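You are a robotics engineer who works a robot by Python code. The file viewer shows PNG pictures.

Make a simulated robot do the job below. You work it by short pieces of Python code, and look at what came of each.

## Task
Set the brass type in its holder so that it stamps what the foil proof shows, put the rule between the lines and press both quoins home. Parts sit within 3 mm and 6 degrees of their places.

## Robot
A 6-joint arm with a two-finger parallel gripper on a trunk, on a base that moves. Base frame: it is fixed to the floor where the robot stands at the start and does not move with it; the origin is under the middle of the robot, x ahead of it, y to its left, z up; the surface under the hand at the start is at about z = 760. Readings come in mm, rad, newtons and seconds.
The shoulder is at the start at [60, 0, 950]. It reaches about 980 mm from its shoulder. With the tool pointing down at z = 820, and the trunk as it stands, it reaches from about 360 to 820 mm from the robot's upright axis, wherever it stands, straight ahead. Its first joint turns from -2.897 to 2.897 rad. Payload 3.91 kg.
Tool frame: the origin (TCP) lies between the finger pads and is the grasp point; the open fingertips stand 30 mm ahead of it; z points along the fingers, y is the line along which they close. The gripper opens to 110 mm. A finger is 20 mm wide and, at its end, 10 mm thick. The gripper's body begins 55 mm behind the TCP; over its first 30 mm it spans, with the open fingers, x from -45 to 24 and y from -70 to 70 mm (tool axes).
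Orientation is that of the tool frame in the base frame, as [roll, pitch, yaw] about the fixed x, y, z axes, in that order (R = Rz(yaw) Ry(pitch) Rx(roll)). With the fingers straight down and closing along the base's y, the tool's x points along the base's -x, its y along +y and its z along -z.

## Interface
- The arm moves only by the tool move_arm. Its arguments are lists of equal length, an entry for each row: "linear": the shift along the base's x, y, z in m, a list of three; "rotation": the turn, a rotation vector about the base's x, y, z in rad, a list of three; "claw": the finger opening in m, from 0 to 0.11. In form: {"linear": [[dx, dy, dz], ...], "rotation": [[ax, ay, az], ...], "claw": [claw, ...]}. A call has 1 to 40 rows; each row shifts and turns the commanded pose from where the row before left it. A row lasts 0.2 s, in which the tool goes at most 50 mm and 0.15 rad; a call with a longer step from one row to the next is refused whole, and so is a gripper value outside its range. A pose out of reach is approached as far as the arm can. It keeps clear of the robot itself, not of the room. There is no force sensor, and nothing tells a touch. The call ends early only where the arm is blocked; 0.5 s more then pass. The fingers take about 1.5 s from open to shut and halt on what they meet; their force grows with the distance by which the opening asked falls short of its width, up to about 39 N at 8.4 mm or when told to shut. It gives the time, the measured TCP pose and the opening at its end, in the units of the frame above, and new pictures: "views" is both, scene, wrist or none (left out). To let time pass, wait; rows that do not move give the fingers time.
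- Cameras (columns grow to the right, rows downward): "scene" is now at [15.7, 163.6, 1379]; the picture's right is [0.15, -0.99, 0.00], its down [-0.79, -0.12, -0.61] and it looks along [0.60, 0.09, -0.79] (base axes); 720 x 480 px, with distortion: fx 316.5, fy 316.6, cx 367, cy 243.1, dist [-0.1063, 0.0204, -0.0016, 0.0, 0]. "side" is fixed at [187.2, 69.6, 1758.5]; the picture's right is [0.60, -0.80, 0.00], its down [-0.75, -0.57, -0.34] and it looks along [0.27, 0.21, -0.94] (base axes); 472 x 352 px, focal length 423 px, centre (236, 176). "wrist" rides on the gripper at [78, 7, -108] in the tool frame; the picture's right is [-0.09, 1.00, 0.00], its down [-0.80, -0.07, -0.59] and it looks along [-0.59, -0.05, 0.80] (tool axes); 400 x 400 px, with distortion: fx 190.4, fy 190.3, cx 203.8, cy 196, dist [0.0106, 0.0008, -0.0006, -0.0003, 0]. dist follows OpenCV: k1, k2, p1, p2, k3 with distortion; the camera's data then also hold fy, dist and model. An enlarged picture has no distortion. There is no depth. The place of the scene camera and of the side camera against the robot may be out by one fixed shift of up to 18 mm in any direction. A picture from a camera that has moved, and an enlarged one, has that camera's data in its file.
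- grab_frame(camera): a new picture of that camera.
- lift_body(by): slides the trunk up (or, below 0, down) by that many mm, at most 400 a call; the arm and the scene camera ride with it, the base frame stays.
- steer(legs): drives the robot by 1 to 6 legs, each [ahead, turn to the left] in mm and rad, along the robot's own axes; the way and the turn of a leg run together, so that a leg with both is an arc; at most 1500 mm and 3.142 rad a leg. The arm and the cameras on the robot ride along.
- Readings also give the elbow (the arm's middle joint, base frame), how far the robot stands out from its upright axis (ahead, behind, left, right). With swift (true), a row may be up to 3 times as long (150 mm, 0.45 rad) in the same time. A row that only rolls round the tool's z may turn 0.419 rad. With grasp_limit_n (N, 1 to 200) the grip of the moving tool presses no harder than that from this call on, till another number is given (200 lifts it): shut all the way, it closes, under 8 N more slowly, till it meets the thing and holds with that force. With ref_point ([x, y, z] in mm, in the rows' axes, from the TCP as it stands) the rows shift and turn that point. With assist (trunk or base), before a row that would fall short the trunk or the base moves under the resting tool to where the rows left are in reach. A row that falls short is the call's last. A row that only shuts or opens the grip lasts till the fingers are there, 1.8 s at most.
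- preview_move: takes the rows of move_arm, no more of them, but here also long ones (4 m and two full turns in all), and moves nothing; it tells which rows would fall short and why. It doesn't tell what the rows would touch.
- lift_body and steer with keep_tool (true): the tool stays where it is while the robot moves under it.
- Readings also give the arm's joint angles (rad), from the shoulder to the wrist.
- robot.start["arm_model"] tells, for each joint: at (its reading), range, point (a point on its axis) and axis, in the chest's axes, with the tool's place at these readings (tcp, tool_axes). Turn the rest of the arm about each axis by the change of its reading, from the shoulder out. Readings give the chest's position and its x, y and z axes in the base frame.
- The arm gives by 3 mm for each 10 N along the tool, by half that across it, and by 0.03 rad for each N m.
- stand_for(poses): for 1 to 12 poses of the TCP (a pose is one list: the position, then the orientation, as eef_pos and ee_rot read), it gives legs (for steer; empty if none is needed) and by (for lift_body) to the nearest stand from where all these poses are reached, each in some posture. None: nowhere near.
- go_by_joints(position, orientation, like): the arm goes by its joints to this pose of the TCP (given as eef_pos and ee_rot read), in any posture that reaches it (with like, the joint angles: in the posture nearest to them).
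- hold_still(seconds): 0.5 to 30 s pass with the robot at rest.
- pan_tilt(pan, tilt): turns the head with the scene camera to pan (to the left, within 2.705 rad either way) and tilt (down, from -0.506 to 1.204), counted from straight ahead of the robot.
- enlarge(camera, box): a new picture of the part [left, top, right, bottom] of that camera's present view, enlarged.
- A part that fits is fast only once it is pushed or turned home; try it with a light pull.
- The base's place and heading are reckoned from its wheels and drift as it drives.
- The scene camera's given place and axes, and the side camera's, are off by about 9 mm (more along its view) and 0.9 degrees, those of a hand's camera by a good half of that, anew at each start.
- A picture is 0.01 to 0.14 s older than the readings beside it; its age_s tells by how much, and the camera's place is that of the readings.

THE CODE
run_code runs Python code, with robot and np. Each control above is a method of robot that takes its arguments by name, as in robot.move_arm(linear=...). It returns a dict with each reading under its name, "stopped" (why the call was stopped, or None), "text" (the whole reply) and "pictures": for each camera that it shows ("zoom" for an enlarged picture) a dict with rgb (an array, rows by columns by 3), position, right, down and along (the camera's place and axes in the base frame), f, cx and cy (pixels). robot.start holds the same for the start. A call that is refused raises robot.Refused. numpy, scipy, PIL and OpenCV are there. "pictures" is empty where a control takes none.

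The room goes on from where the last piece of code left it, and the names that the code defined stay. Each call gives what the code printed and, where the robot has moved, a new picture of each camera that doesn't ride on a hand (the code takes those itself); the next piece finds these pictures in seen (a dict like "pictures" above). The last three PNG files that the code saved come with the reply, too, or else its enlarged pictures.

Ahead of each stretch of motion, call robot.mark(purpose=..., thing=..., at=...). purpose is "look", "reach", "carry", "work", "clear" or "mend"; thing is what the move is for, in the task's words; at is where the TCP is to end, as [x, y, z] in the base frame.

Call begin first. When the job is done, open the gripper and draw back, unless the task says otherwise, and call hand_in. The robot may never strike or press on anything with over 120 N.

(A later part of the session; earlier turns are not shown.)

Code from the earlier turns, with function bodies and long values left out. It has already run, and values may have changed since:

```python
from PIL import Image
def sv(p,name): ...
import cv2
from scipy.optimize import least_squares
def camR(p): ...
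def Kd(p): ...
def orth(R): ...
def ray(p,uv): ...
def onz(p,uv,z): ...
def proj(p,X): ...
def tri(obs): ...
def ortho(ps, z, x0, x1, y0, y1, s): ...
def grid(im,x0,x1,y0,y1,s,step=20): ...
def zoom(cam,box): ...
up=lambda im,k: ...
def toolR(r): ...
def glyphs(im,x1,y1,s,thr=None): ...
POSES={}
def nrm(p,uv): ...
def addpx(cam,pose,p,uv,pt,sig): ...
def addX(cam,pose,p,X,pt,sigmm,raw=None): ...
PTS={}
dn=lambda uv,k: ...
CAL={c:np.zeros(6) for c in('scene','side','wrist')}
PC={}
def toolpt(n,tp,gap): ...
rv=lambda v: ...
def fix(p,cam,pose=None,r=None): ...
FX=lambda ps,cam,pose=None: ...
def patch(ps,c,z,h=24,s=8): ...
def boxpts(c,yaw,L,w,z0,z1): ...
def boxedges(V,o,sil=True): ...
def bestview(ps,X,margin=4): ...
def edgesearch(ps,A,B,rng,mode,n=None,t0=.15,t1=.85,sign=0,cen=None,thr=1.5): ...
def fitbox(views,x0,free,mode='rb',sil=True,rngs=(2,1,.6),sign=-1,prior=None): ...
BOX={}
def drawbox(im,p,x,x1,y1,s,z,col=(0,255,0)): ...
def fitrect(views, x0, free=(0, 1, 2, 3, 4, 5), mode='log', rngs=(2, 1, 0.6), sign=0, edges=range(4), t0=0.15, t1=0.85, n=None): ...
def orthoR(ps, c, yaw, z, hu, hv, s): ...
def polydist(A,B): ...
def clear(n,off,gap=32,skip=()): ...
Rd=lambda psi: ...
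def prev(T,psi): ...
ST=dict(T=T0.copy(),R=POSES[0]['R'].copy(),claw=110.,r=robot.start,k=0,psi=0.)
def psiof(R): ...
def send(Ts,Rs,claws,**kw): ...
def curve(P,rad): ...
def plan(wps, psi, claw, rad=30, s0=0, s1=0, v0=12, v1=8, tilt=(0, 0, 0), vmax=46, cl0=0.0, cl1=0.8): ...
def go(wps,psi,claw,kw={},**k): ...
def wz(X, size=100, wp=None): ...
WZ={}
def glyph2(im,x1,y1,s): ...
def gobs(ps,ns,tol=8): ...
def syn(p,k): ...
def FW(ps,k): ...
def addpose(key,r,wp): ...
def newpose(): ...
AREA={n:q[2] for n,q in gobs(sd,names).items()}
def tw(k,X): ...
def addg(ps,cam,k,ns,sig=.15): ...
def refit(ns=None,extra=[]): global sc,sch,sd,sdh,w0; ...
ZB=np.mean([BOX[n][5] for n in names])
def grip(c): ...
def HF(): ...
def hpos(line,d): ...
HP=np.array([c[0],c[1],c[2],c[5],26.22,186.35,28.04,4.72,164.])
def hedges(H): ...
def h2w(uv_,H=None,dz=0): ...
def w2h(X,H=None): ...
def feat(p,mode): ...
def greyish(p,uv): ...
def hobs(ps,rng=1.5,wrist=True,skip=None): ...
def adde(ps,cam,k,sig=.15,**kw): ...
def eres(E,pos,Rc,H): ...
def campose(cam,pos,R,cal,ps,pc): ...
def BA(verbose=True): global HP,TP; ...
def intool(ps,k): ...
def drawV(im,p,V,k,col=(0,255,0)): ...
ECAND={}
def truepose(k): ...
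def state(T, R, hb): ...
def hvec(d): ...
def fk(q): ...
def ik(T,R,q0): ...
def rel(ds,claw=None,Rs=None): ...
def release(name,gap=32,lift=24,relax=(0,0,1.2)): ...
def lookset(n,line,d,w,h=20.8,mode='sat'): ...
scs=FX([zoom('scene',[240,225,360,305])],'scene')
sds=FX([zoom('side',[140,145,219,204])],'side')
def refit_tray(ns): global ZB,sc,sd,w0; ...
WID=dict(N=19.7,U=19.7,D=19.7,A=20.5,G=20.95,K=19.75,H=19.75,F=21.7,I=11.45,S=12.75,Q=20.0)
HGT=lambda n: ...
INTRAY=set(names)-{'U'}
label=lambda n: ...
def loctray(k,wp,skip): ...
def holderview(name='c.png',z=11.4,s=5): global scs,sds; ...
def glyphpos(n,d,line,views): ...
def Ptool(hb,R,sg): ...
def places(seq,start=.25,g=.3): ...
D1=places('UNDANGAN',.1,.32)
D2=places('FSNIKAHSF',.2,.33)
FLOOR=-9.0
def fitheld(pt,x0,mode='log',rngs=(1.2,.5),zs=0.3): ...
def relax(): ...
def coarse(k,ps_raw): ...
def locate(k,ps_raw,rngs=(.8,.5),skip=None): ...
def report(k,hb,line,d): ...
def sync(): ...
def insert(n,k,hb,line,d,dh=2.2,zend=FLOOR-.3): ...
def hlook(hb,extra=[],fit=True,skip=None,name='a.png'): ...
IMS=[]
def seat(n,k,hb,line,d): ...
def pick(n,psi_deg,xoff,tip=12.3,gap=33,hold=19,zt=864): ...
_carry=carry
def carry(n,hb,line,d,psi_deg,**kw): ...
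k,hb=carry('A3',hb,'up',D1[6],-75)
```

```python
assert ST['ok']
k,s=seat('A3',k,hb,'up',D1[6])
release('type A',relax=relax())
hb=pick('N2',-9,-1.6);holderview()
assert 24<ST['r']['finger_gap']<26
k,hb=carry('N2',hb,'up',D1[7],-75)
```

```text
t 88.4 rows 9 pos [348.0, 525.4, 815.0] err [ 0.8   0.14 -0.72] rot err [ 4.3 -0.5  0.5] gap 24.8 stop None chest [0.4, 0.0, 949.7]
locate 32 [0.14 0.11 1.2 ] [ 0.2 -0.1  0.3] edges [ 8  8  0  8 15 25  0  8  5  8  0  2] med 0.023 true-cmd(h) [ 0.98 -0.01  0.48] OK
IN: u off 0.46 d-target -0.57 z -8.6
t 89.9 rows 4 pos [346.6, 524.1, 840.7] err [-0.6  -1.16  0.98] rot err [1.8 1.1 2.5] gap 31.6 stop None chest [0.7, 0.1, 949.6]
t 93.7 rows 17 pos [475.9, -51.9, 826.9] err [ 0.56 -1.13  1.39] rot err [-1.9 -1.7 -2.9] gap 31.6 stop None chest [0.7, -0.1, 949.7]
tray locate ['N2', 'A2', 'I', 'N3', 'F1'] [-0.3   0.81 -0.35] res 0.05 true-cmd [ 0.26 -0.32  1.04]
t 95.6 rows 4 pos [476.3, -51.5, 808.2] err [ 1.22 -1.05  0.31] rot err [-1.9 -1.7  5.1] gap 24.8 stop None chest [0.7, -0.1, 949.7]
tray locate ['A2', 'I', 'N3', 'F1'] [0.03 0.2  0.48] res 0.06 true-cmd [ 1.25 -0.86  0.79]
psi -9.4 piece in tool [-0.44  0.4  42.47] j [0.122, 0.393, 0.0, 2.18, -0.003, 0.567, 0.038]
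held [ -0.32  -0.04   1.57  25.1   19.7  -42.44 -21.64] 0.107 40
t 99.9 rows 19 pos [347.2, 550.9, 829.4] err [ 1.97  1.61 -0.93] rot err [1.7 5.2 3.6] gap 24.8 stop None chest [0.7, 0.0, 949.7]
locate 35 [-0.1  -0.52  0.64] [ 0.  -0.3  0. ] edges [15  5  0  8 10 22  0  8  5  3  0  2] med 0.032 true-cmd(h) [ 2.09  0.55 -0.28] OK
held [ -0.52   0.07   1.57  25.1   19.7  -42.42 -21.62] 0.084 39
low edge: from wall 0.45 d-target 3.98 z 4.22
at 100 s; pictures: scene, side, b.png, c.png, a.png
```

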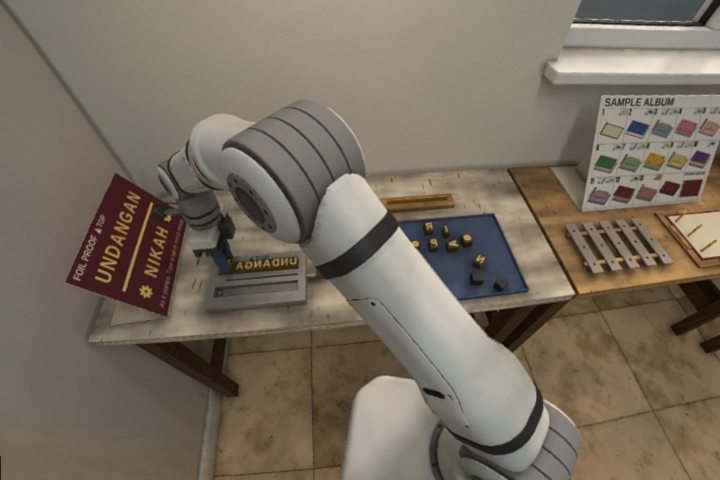

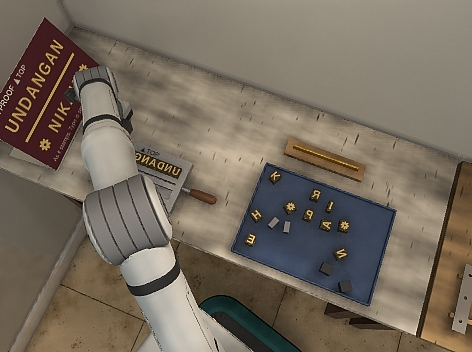

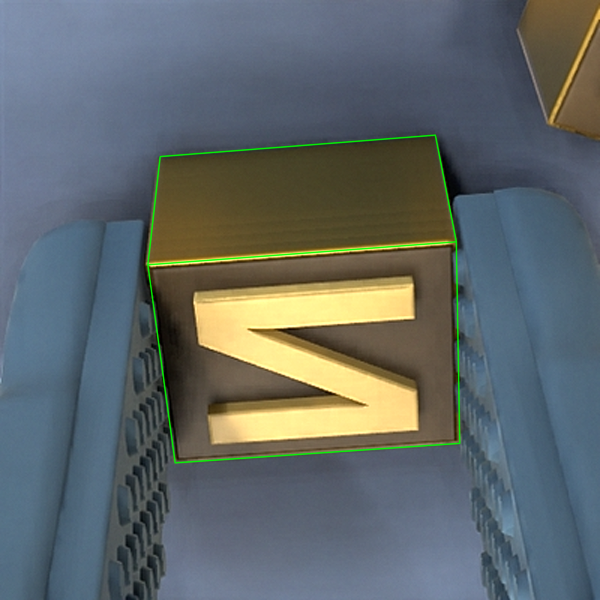

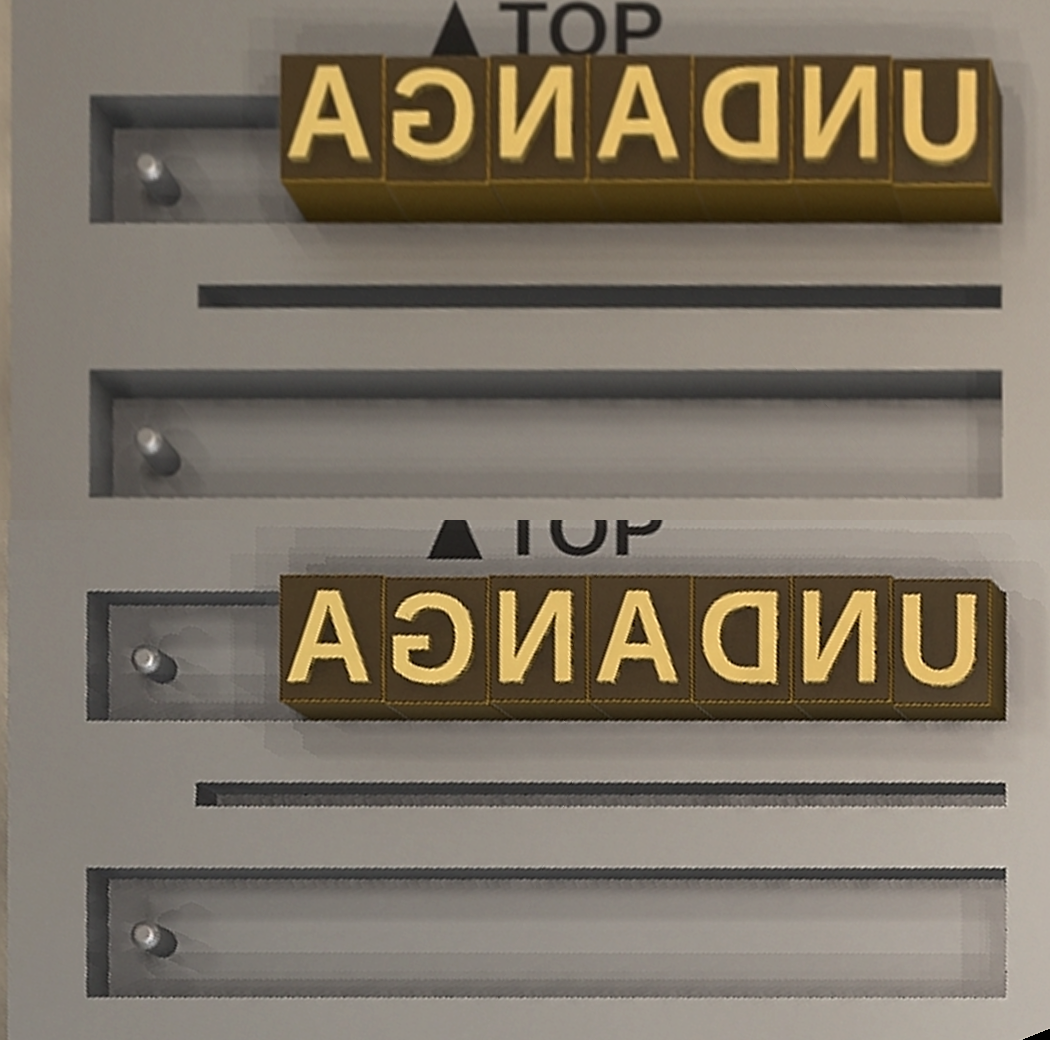

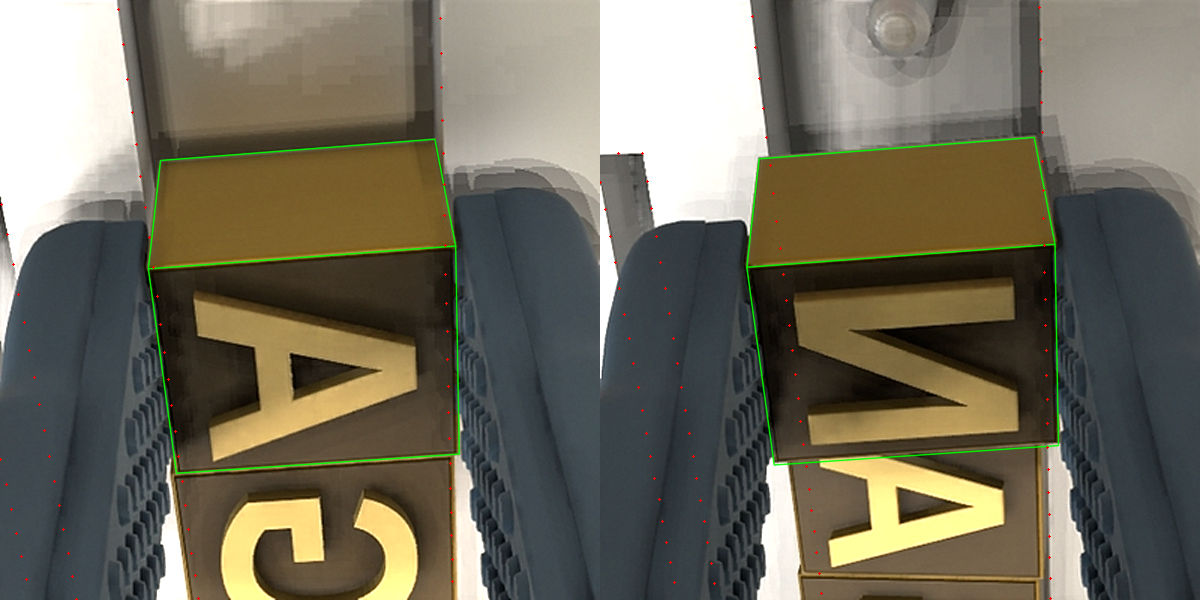

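```python
assert ST['ok']
k,s=seat('N2',k,hb,'up',152.6)
release('type N',relax=relax())
hb=pick('F1',-66,-.5);holderview()
assert 24<ST['r']['finger_gap']<26
k,hb=carry('F1',hb,'low',D2[0]+.3,-75)
```

```text
t 102.0 rows 9 pos [342.3, 543.6, 816.5] err [1.73 0.07 1.29] rot err [ 4.4 -4.6  1.5] gap 24.8 stop None chest [0.8, 0.1, 949.7]
locate 36 [-0.31  0.35  0.81] [ 0.2 -0.1 -0.1] edges [ 5  4  0  8  8 21  0  8  2  4  0  2] med 0.027 true-cmd(h) [1.47 0.03 2.09] OK
IN: u off -0.39 d-target -0.4 z -7.24
t 102.5 rows 1 pos [342.0, 543.0, 815.1] err [ 1.43 -0.53  1.65] rot err [ 4.4 -4.6  1.5] gap 24.8 stop None chest [0.8, 0.1, 949.7]
locate 37 [-0.03  1.    0.74] [-0.   0.  -0.1] edges [ 5  4  0  7 10 21  0  8  1  4  0  2] med 0.026 true-cmd(h) [1.48 0.08 2.38] OK
NOW: u off -0.38 d-target -0.35 z -8.71
t 103.9 rows 4 pos [339.8, 544.5, 841.5] err [-0.77  0.97  2.26] rot err [4.7 1.9 0.5] gap 31.7 stop None chest [0.5, -0.1, 949.7]
t 107.5 rows 16 pos [513.4, 15.1, 823.7] err [-0.83 -0.25 -1.81] rot err [-1.9  2.   1. ] gap 31.7 stop None chest [0.7, -0.1, 949.7]
tray locate ['A2', 'R', 'P', 'I', 'N3'] [0.36 1.36 0.83] res 0.05 true-cmd [-0.47  1.11 -0.99]
t 109.4 rows 4 pos [517.0, 12.6, 807.6] err [ 2.3  -1.63 -1.51] rot err [-1.9  2.   1. ] gap 24.7 stop None chest [0.8, -0.1, 949.7]
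tray locate ['A2', 'R', 'P', 'I', 'N3'] [-0.91  1.22  0.99] res 0.08 true-cmd [ 1.39 -0.41 -0.52]
psi -66.6 piece in tool [ 1.67 -1.02 42.38] j [-0.03, 0.456, 0.0, 2.063, 0.0, 0.623, 1.19]
held [  1.98   0.06   1.57  25.1   21.7  -42.43 -21.63] 0.074 40
t 112.9 rows 15 pos [320.1, 393.7, 828.1] err [-1.67  0.04 -2.22] rot err [-3.1  3.7  1.5] gap 24.9 stop None chest [0.7, -0.1, 949.7]
locate 40 [1.16 0.07 1.6 ] [ 0. -0.  0.] edges [ 0  0  0  0  9 11  0  0 13 12  0  0] med 0.013 true-cmd(h) [-0.46  0.24 -0.62] DOUBT
held [  1.84   0.     1.57  25.1   21.7  -42.42 -21.62] 0.124 40
low edge: from wall 1.62 d-target 3.47 z 3.92
at 113 s; pictures: scene, side, b.png, c.png, a.png
```

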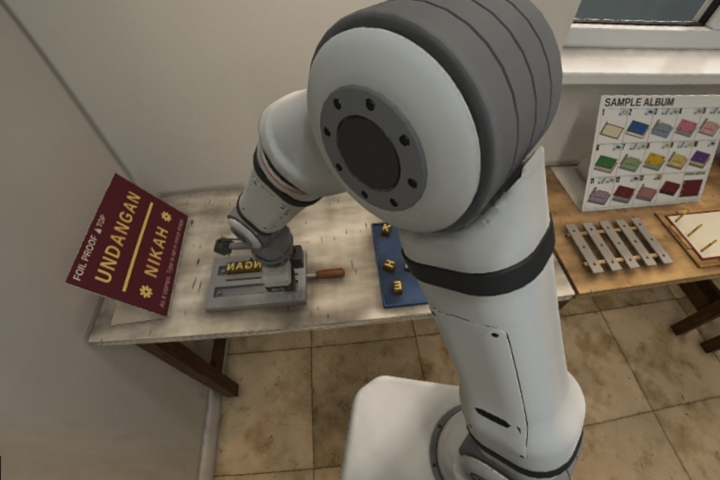

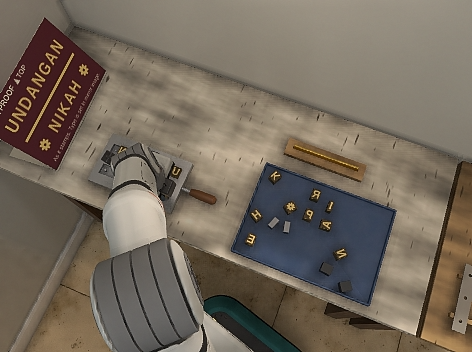

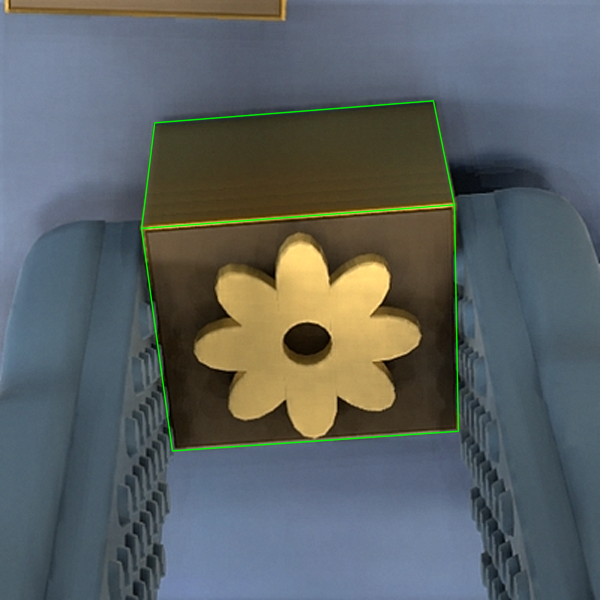

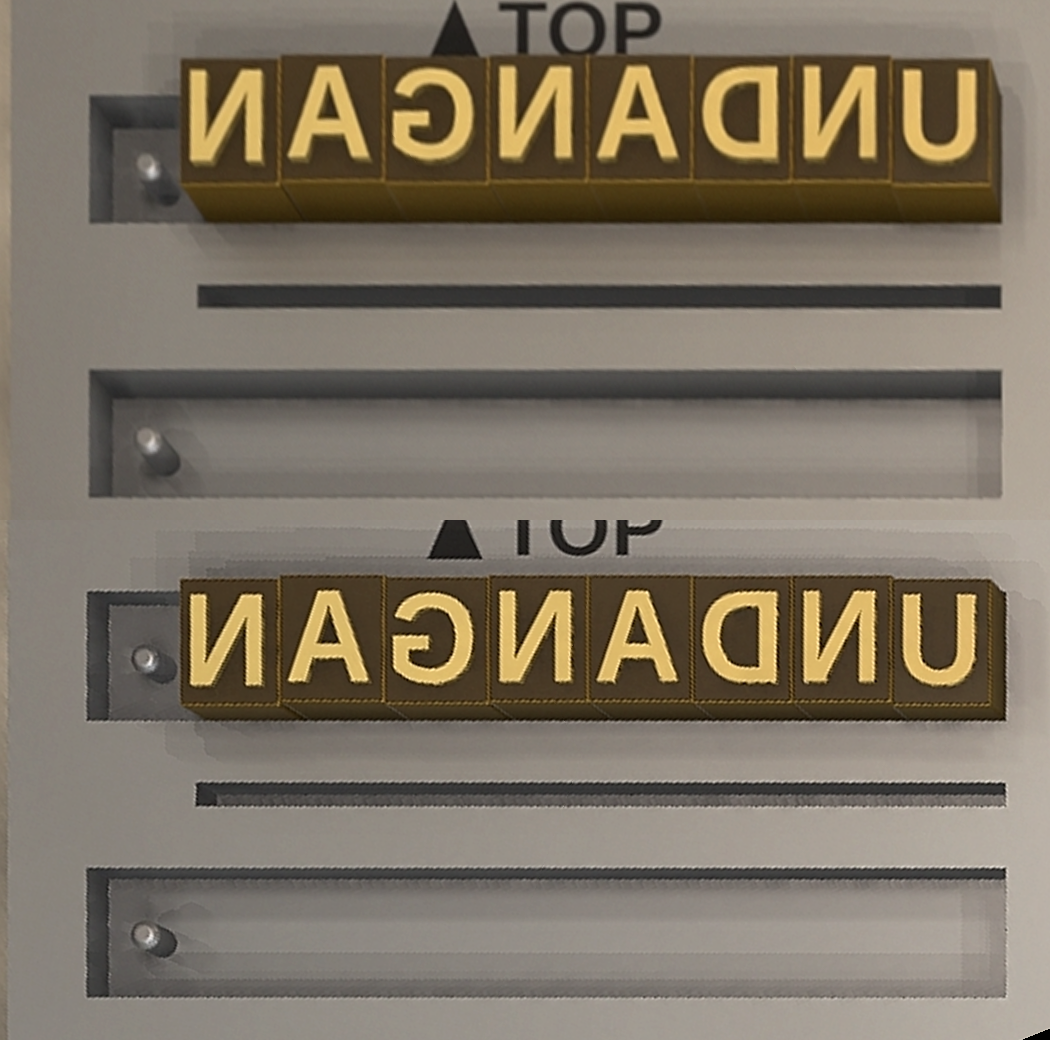

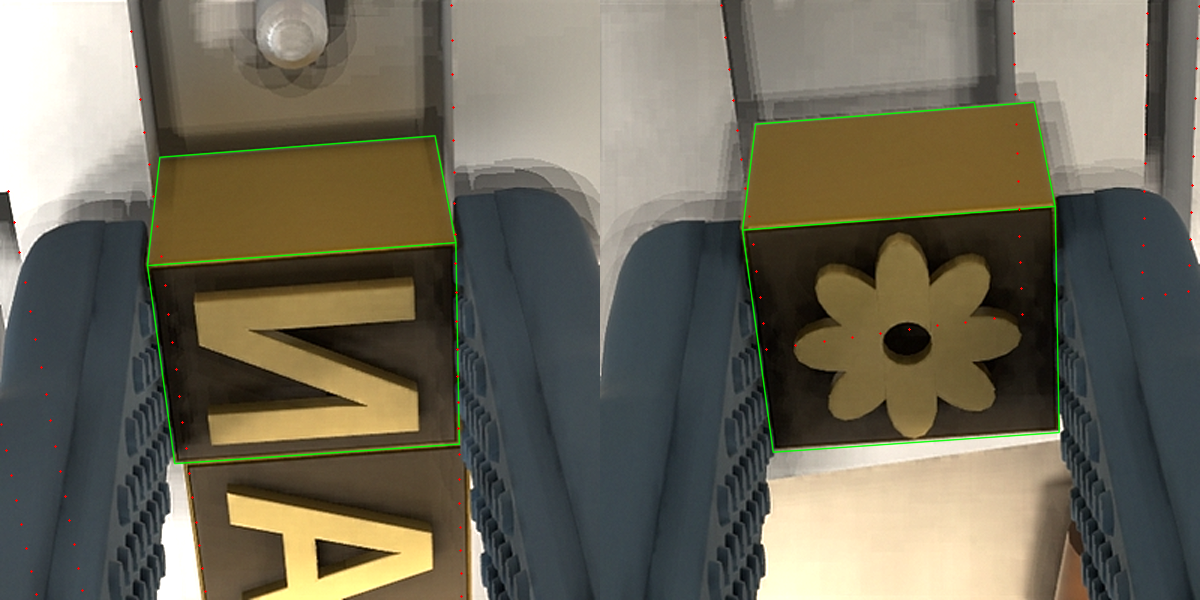

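```python
LM=[]
def landmarks():
    LM.clear()
    for i,(n,src) in enumerate(zip('UNDANGAN',['U','N4','D','A1','N1','G','A3','N2'])):
        q,e=glyphpos(n,D1[i]-.5,'up',[scs,sds]);key='L%d'%i
        PTS['g'+key]=h2w([q[0]+HP[6],q[1]-HP[5]/2],dz=q[2]);AREA[key]=AREA[src];LM.append(key);print(n,q.round(2),e)
landmarks()
def locate(k,ps_raw,rngs=(.8,.5),skip=None):
    P=POSES[k];PC[k]=np.zeros(6);PC[k][:3]=.5*(P['cT']-P['T']);p0=PC[k][:3].copy()
    PC[k][:3]+=coarse(k,ps_raw)
    for rng in rngs:
        ps=FW(ps_raw,k);o=hobs(ps,rng=rng,skip=skip);raw=ps[0]['raw']
        g={n:q for n,q in gobs(ps,[n for n in LM if (PTS['g'+n]-ps[0]['position'])@ps[0]['along']>40],tol=4).items() if .92<q[2]/AREA[n]<1.12}
        if g:
            N=np.array([(np.r_[q[:2],PTS['g'+n][2]]-ps[0]['position'])@orth(camR(ps[0])) for n,q in g.items()]);N=N[:,:2]/N[:,2:];X=np.array([PTS['g'+n] for n in g])
        E=dict(pos=raw['position'],R=orth(camR(raw)),e=np.array([a for a,b in o]),n=np.array([[*b,1] for a,b in o]),sig=.15)
        def res(pc,sc_):
            pos,Rc=campose('wrist',E['pos'],E['R'],CAL,POSES[k],pc);z=eres(E,pos,Rc,HP)/sc_;gg=[]
            if g: c=(X-pos)@Rc;gg=((c[:,:2]/c[:,2:]-N)*c[:,2:]/.25).ravel()
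            return np.r_[np.sign(z)*np.sqrt(np.log1p(z*z))*sc_/.15,gg,(pc[:3]-p0)/1.,pc[3:]/.001]
        s=least_squares(res,PC[k],x_scale=[1,1,1,.003,.003,.003],args=(.2,));PC[k]=s.x
    ECAND[k]=E;cnt=np.bincount(E['e'],minlength=12);ne=len(E['e']);med=np.median(np.abs(s.fun[:ne]*.15))
    ST['ok']=bool(med<.06 and cnt.sum()>20 and (cnt[[0,1,4,5,8,9]]>=3).sum()>=3 and (cnt[[2,3,6,7,10,11]].sum()>=2 or len(g)>0))
    print('locate',k,PC[k][:3].round(2),'edges',cnt,'med',med.round(3),'glyphs',list(g),(s.fun[ne:-6]*.25).round(1),'true-cmd(h)',(rv([0,0,-HP[2]])@(truepose(k)[0]-POSES[k]['cT'])).round(2),'OK' if ST['ok'] else 'DOUBT')
k,h2,s,a=hlook(hb);report(k,hb,'low',D2[0]+.3)
assert ST['ok']
k,s=seat('F1',k,hb,'low',D2[0]+.3)
release('flower',relax=relax())
hb=pick('S1',-95,-5.6,tip=11.4);holderview()
```

```text
U [-0.93  9.69 13.47] [0.02, 0.02]
N [ 0.31 29.66 13.44] [0.01, 0.01]
D [ 0.22 48.75 13.38] [0.0, 0.0]
A [-0.35 69.97 13.37] [0.01, 0.01]
N [ 0.28 90.29 13.47] [0.01, 0.01]
G [ -0.39 110.59  13.43] [0.02, 0.02]
A [ -0.39 131.58  13.39] [0.03, 0.03]
N [ -0.41 152.    13.39] [0.01, 0.01]
locate 41 [1.16 0.02 1.64] edges [ 0  0  0  0  9 11  0  0 13 12  0  0] med 0.014 glyphs ['L0', 'L1', 'L2'] [-0.   0.1  0.  -0.   0.1 -0.1] true-cmd(h) [-0.47  0.2  -0.58] OK
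held [  1.83  -0.02   1.57  25.1   21.7  -42.43 -21.63] 0.12 39
low edge: from wall 1.62 d-target 3.52 z 3.95
t 114.8 rows 9 pos [327.5, 391.1, 815.7] err [ 0.56 -0.19  0.31] rot err [1.  4.  1.6] gap 24.9 stop None chest [0.5, -0.1, 949.7]
locate 42 [-0.42  0.06  0.24] edges [ 0  0  0  0  8 10  0  0 13 11  0  0] med 0.018 glyphs [] [] true-cmd(h) [ 0.09 -0.17  0.55] DOUBT
IN: u off 0.38 d-target -0.3 z -8.6
t 116.5 rows 4 pos [327.9, 391.4, 839.4] err [0.96 0.11 0.01] rot err [ 2.2 -4.2  0.5] gap 32.1 stop None chest [0.8, 0.0, 949.6]
t 119.0 rows 10 pos [423.1, 153.9, 825.2] err [ 0.39 -0.63 -0.31] rot err [-1.6  4.8 -3.7] gap 32.9 stop None chest [0.7, -0.1, 949.6]
tray locate ['K', 'F2', 'R', 'P', 'H'] [ 0.2   0.78 -0.03] res 0.19 true-cmd [ 0.59  0.14 -0.34]
t 120.6 rows 4 pos [422.2, 154.8, 808.1] err [0.08 0.41 0.28] rot err [-1.6  4.8 -3.7] gap 24.4 stop None chest [0.7, -0.1, 949.7]
tray locate ['K', 'R', 'P', 'H'] [ 0.24 -0.34  0.4 ] res 0.1 true-cmd [0.32 0.07 0.68]
psi -95.3 piece in tool [-5.4   0.45 42.3 ] j [-0.401, 0.353, 0.0, 2.255, 0.0, 0.539, 2.068]
held [ -4.58  -0.05   1.57  25.1   12.75 -40.86 -22.86] 0.031 40
at 121 s; pictures: scene, side, a.png, b.png, c.png
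```

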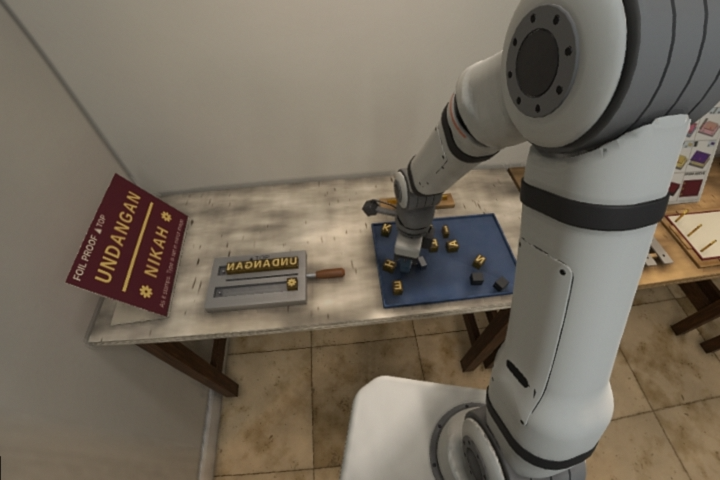

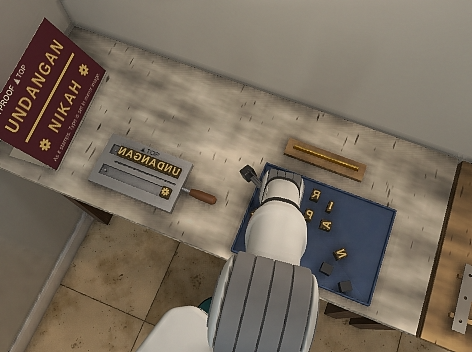

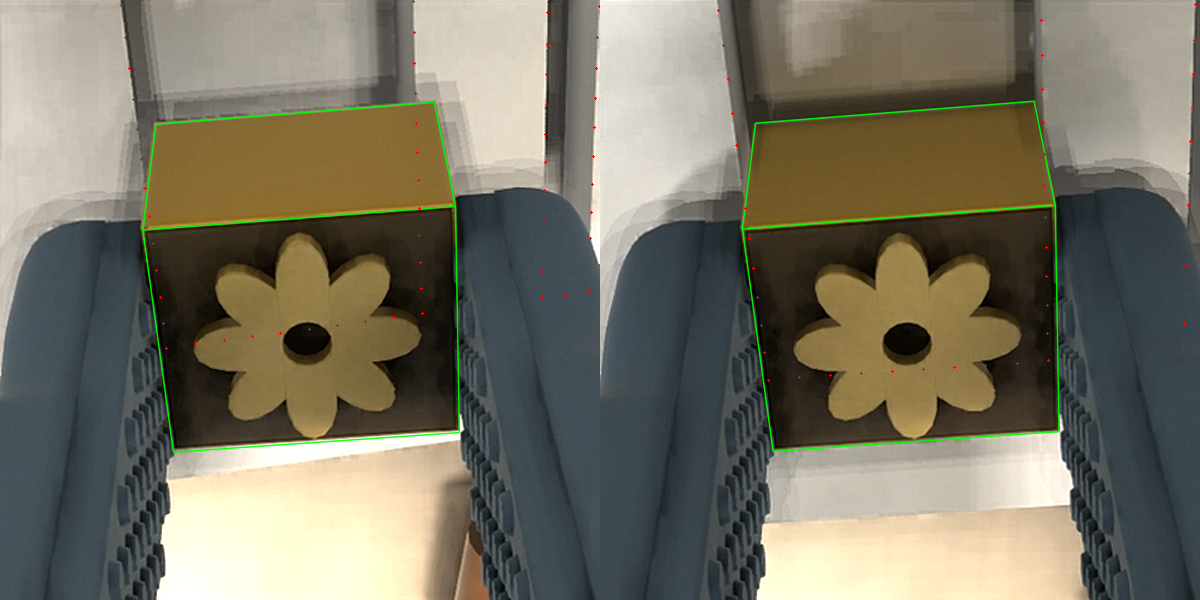

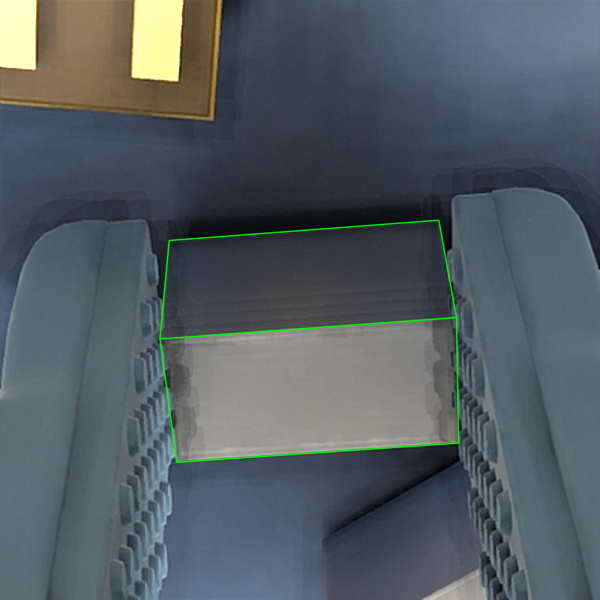

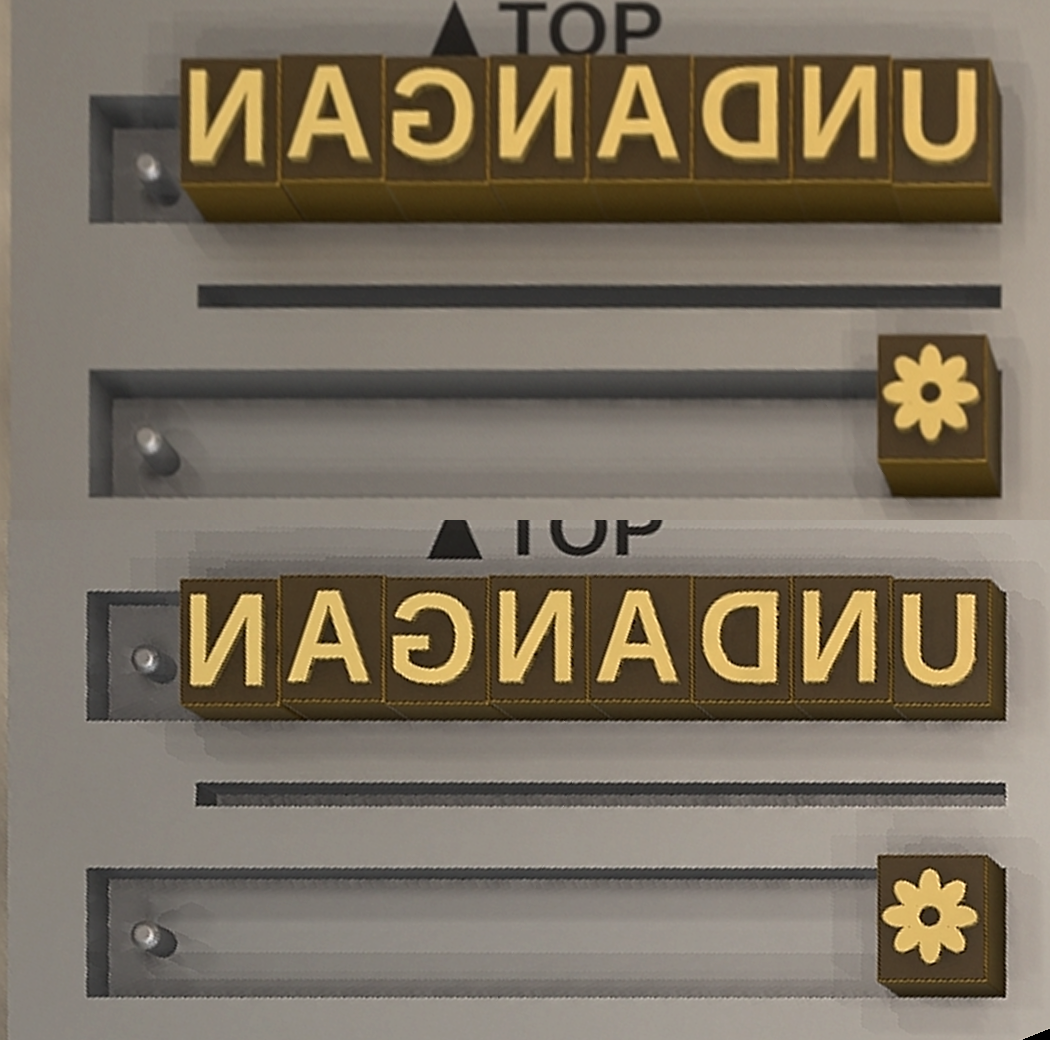

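```python
_fh2=fitheld
def fitheld(pt,x0,**kw):
    kw.setdefault('zs',0.08);return _fh2(pt,x0,**kw)
def gobs(ps,ns,tol=8):
    out={}
    for n in ns:
        g=PTS['g'+n]; p=bestview(ps,g+np.array([[10,0,0],[-10,0,0],[0,10,0],[0,-10,0]]),1) 
        if bestview(ps,g,5) is None: continue
        im=ortho([p] if p else ps,g[2],g[0]-22,g[0]+22,g[1]-22,g[1]+22,6)
        t=np.percentile(im[84:180,84:180,:2].mean(2),88)
        q=glyph2(np.clip(im*np.clip(195/max(t,1),.8,2.5),0,255),g[0]+22,g[1]+22,6)
        if not len(q): continue
        q=q[np.argmin(np.linalg.norm(q[:,:2]-g[:2],axis=1))]
        if np.linalg.norm(q[:2]-g[:2])<tol: out[n]=q
    return out
_hl=hlook
def hlook(hb,**kw):
    return _hl(hb,extra=[PTS['g'+n] for n in LM if abs(w2h(PTS['g'+n])[1]-w2h(ST['T'])[1])<65],**kw)
hb=np.array([-5.3,0,np.pi/2,25.25,12.75,-42.2,-24.2])
D2=np.array(places('FSNIKAHSF',.5,.27));print(D2.round(2),D2[-1]+10.85)
k,hb=carry('S1',hb,'low',D2[1],-75)
```

```text
[ 11.35  28.84  45.34  61.18  77.05  97.45 117.84 134.36 151.86] 162.70999999999998
t 123.5 rows 12 pos [315.5, 416.1, 829.9] err [ 0.32 -1.44 -0.18] rot err [-0.6  2.3 -2.5] gap 24.4 stop None chest [0.6, -0.1, 949.7]
locate 45 [-0.83  0.33 -0.28] edges [ 0  0  0  0 13 13  0  0 14 11  0  0] med 0.011 glyphs ['L0', 'L1', 'L2', 'L3', 'L4'] [-0.   0.1  0.   0.   0.  -0.   0.  -0.1 -0.   0. ] true-cmd(h) [-0.79 -0.93 -0.47] OK
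held [ -5.15  -0.04   1.57  25.25  12.75 -42.2  -24.2 ] 0.18 33
low edge: from wall 1.31 d-target 2.69 z 4.07
at 123 s; pictures: scene, side, a.png
```

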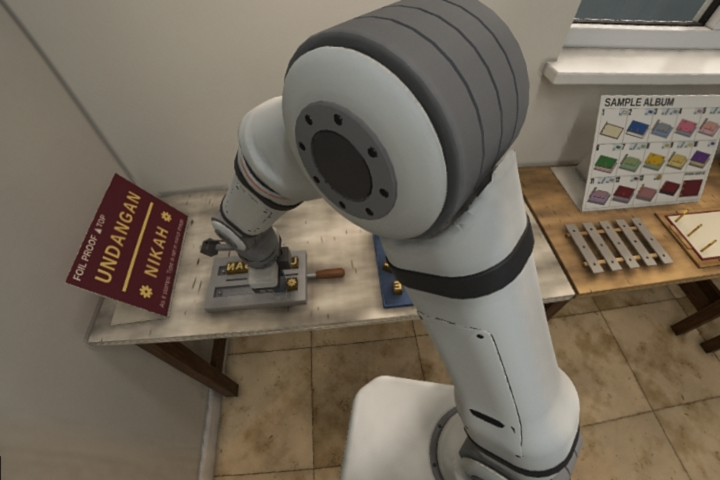

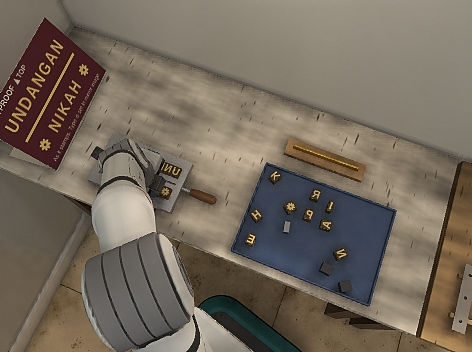

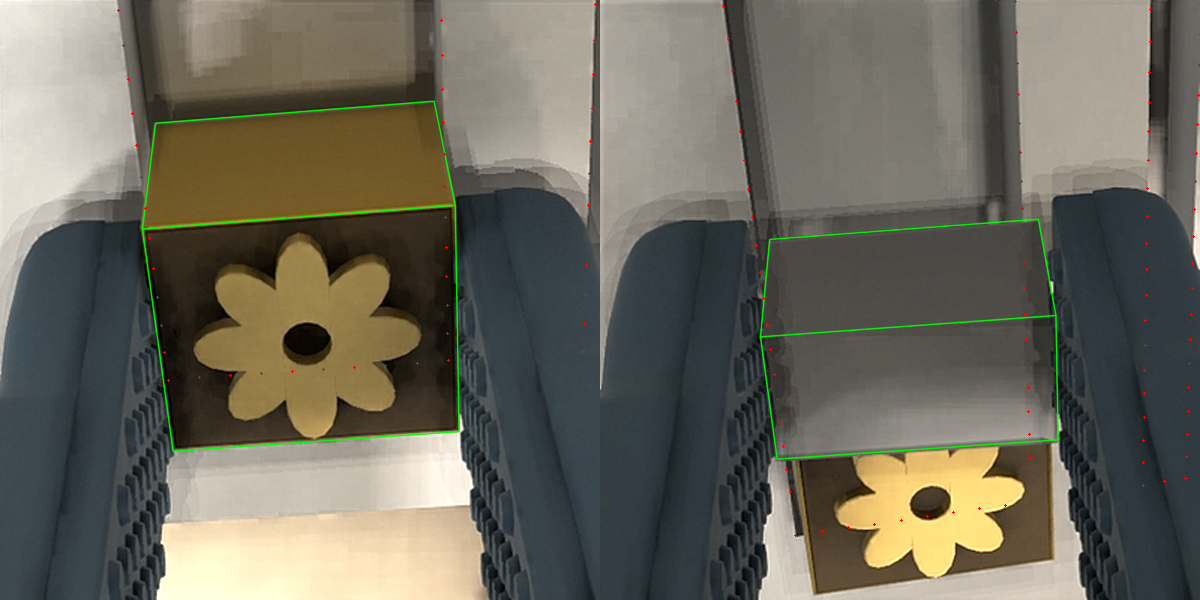

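```python
assert ST['ok']
k,s=seat('S1',k,hb,'low',D2[1])
release('space',relax=relax())
hb=pick('N3',-122,-1.8);holderview()
assert 23.5<ST['r']['finger_gap']<26
k,hb=carry('N3',hb,'low',D2[2],-75)
```

```text
t 125.5 rows 9 pos [321.3, 416.6, 815.5] err [0.88 0.34 0.41] rot err [ 3.7  1.6 -2.5] gap 24.4 stop None chest [0.6, 0.0, 949.6]
locate 46 [-1.33 -0.07  0.47] edges [ 0  0  0  0  9 10  0  0 14 11  0  0] med 0.01 glyphs ['L0', 'L4'] [-0.   0.1  0.  -0.1] true-cmd(h) [-0.37  0.38  0.88] OK
IN: u off 0.37 d-target 1.45 z -8.36
t 126.2 rows 1 pos [319.9, 416.3, 816.1] err [-0.9   1.43  1.65] rot err [ 5.6  2.2 -2.5] gap 24.4 stop None chest [0.6, 0.0, 949.7]
locate 47 [ 0.23 -0.65 -0.56] edges [ 0  0  0  0  9 10  0  0 14 11  0  0] med 0.018 glyphs ['L0', 'L4'] [-0.   0.2  0.2 -0.1] true-cmd(h) [-0.44  0.94  1.09] OK
NOW: u off 0.33 d-target 0.61 z -8.79
t 127.5 rows 4 pos [319.4, 414.9, 838.4] err [-1.4   0.03 -0.54] rot err [ 5.9  1.  -2.5] gap 32.6 stop None chest [0.5, -0.2, 949.6]
t 130.6 rows 14 pos [457.5, -10.7, 824.6] err [ 1.    1.33 -0.91] rot err [0.3 0.5 1.9] gap 32.6 stop None chest [0.8, 0.0, 949.7]
tray locate ['A2', 'N3'] [-0.67  0.73  0.7 ] res 0.06 true-cmd [ 0.33  2.06 -0.21]
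t 132.7 rows 4 pos [457.3, -13.2, 808.8] err [1.13 0.89 0.16] rot err [0.3 0.5 1.9] gap 24.7 stop None chest [0.7, -0.1, 949.6]
tray locate ['A2'] [-1.3   0.3   0.05] res 0.03 true-cmd [-0.18  1.19  0.21]
psi -121.8 piece in tool [-0.74 -0.01 42.63] j [0.033, 0.354, 0.0, 2.25, -0.002, 0.538, 2.091]
held [ -0.85  -0.07   1.57  25.1   19.7  -42.63 -21.83] 0.142 40
t 136.2 rows 15 pos [312.1, 428.4, 830.0] err [ 0.22 -0.72 -0.5 ] rot err [ 5.5 -1.2 -0.5] gap 24.7 stop None chest [0.7, -0.1, 949.7]
locate 50 [ 0.43  0.64 -0.63] edges [ 0  0  0  0 13 15  0  0 15 12  0  0] med 0.013 glyphs ['L1', 'L2', 'L3', 'L4', 'L5'] [ 0.1  0.   0.  -0.   0.  -0.1 -0.   0.  -0.   0. ] true-cmd(h) [ 0.6  -0.26 -1.13] OK
held [ -0.91  -0.01   1.57  25.1   19.7  -42.63 -21.83] 0.142 40
low edge: from wall 2.8 d-target 3.38 z 3.35
at 136 s; pictures: scene, side, b.png, c.png, a.png
```

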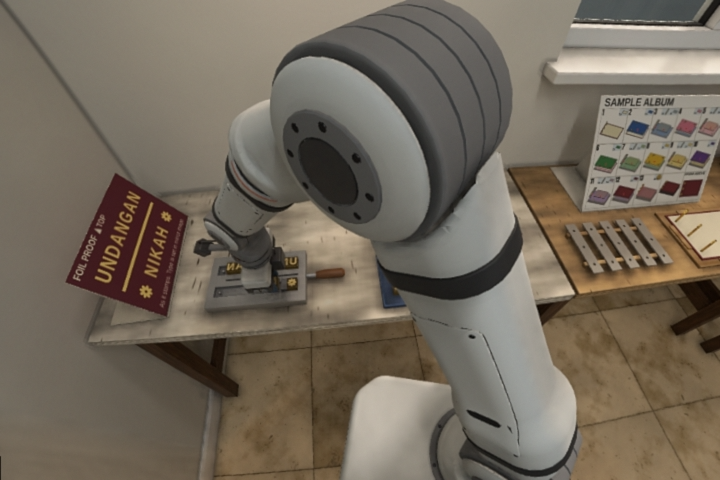

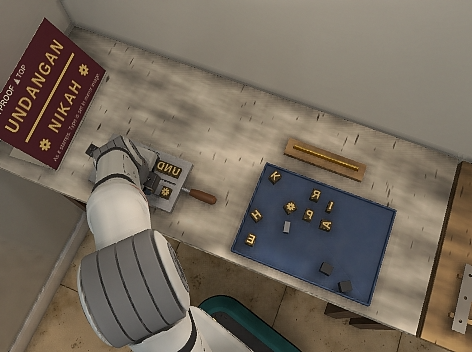

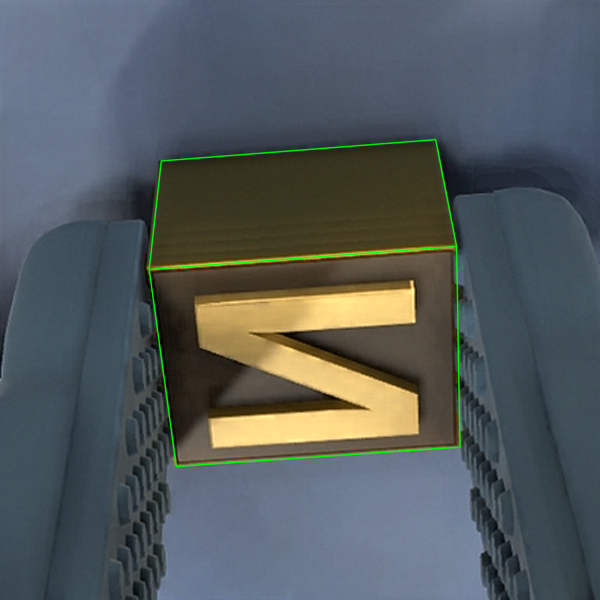

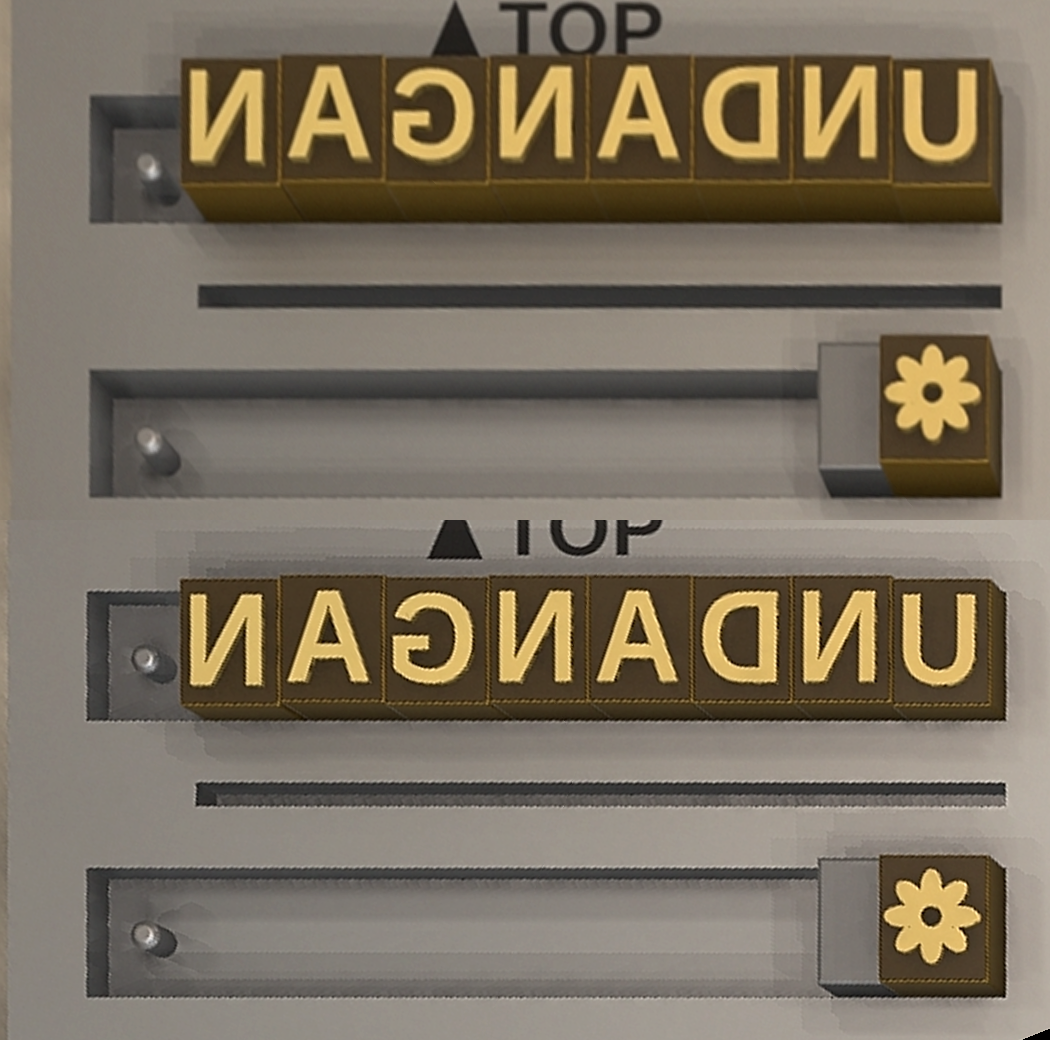

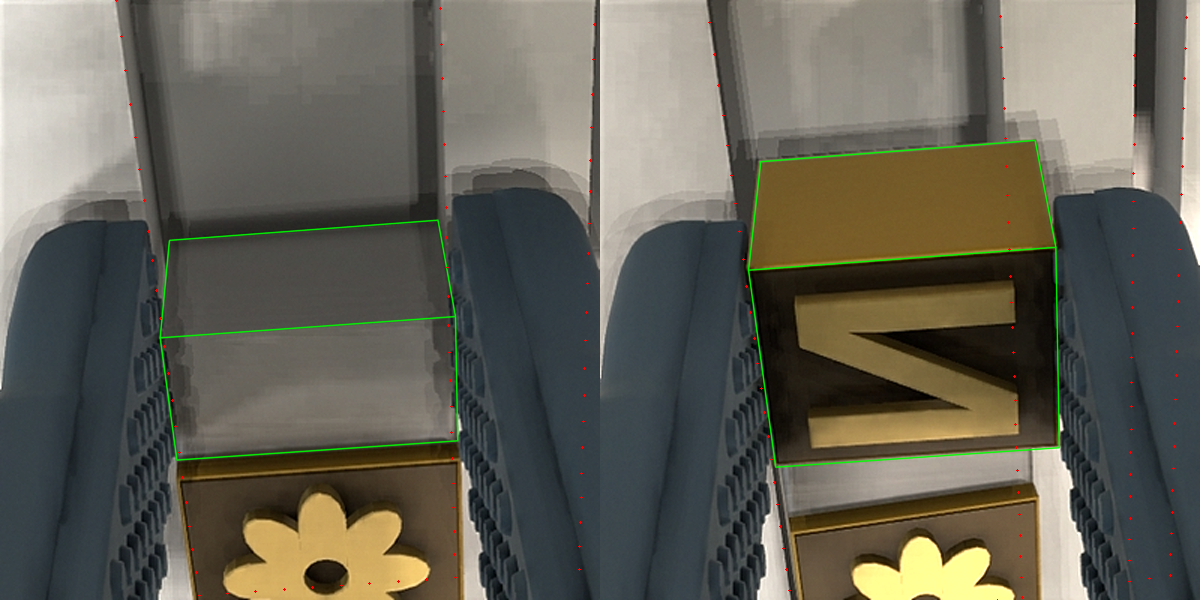

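```python
assert ST['ok']
k,s=seat('N3',k,hb,'low',D2[2])
release('type N',relax=relax())
hb=pick('I',-77,-6.0);holderview()
assert 23.5<ST['r']['finger_gap']<26
k,hb=carry('I',hb,'low',D2[3],-75)
```

```text
t 138.2 rows 9 pos [315.8, 425.6, 815.9] err [-0.26 -1.33 -0.02] rot err [ 0.7 -2.5  0.5] gap 24.7 stop None chest [0.7, 0.0, 949.6]
locate 51 [0.73 0.74 0.13] edges [ 0  0  0  0  9 12  0  0 16 13  0  0] med 0.015 glyphs ['L0', 'L1', 'L4', 'L5'] [-0.   0.1 -0.  -0.  -0.5  0.4  0.1 -0.5] true-cmd(h) [ 0.3  -0.69  0.11] OK
IN: u off -0.23 d-target -0.47 z -8.71
t 139.7 rows 4 pos [314.5, 425.6, 840.5] err [-1.56 -1.33  0.58] rot err [ 0.7 -2.5  0.5] gap 31.6 stop None chest [0.8, 0.1, 949.6]
t 142.6 rows 13 pos [531.0, 70.0, 823.7] err [-2.4  -1.17 -1.81] rot err [ 3.5 -1.8 -2.3] gap 31.6 stop None chest [0.8, 0.0, 949.7]
tray locate ['F2', 'R', 'P', 'I'] [0.06 0.76 0.61] res 0.06 true-cmd [-2.34 -0.41 -1.21]
t 144.2 rows 4 pos [533.9, 71.3, 808.2] err [-1.84 -0.28 -1.04] rot err [ 3.5 -1.8 -2.3] gap 24.4 stop None chest [0.7, -0.1, 949.7]
tray locate ['F2', 'A2', 'R', 'P'] [ 0.56 -0.37  0.8 ] res 0.1 true-cmd [-1.27 -0.65 -0.23]
psi -76.9 piece in tool [-5.63 -1.05 42.77] j [-0.147, 0.496, 0.0, 1.99, 0.005, 0.654, 1.487]
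held [ -4.89   0.06   1.57  25.1   11.45 -42.77 -21.97] 0.061 40
t 147.6 rows 15 pos [306.3, 445.8, 829.6] err [-0.42 -2.53 -1.05] rot err [-0.3 -2.8 -5.5] gap 24.4 stop None chest [0.7, 0.0, 949.7]
locate 54 [-0.01  0.86  0.55] edges [ 0  0  0  0 16 14  0  0 17 14  0  0] med 0.012 glyphs ['L1', 'L2', 'L3', 'L4', 'L5', 'L6'] [ 0.   0.1  0.1 -0.   0.  -0.1  0.   0.1  0.   0.   0.  -0. ] true-cmd(h) [-0.86 -1.49 -0.5 ] OK
held [ -4.95   0.01   1.57  25.1   11.45 -42.77 -21.97] 0.088 38
low edge: from wall 1.42 d-target 1.94 z 4.0
at 148 s; pictures: scene, side, b.png, c.png, a.png
```

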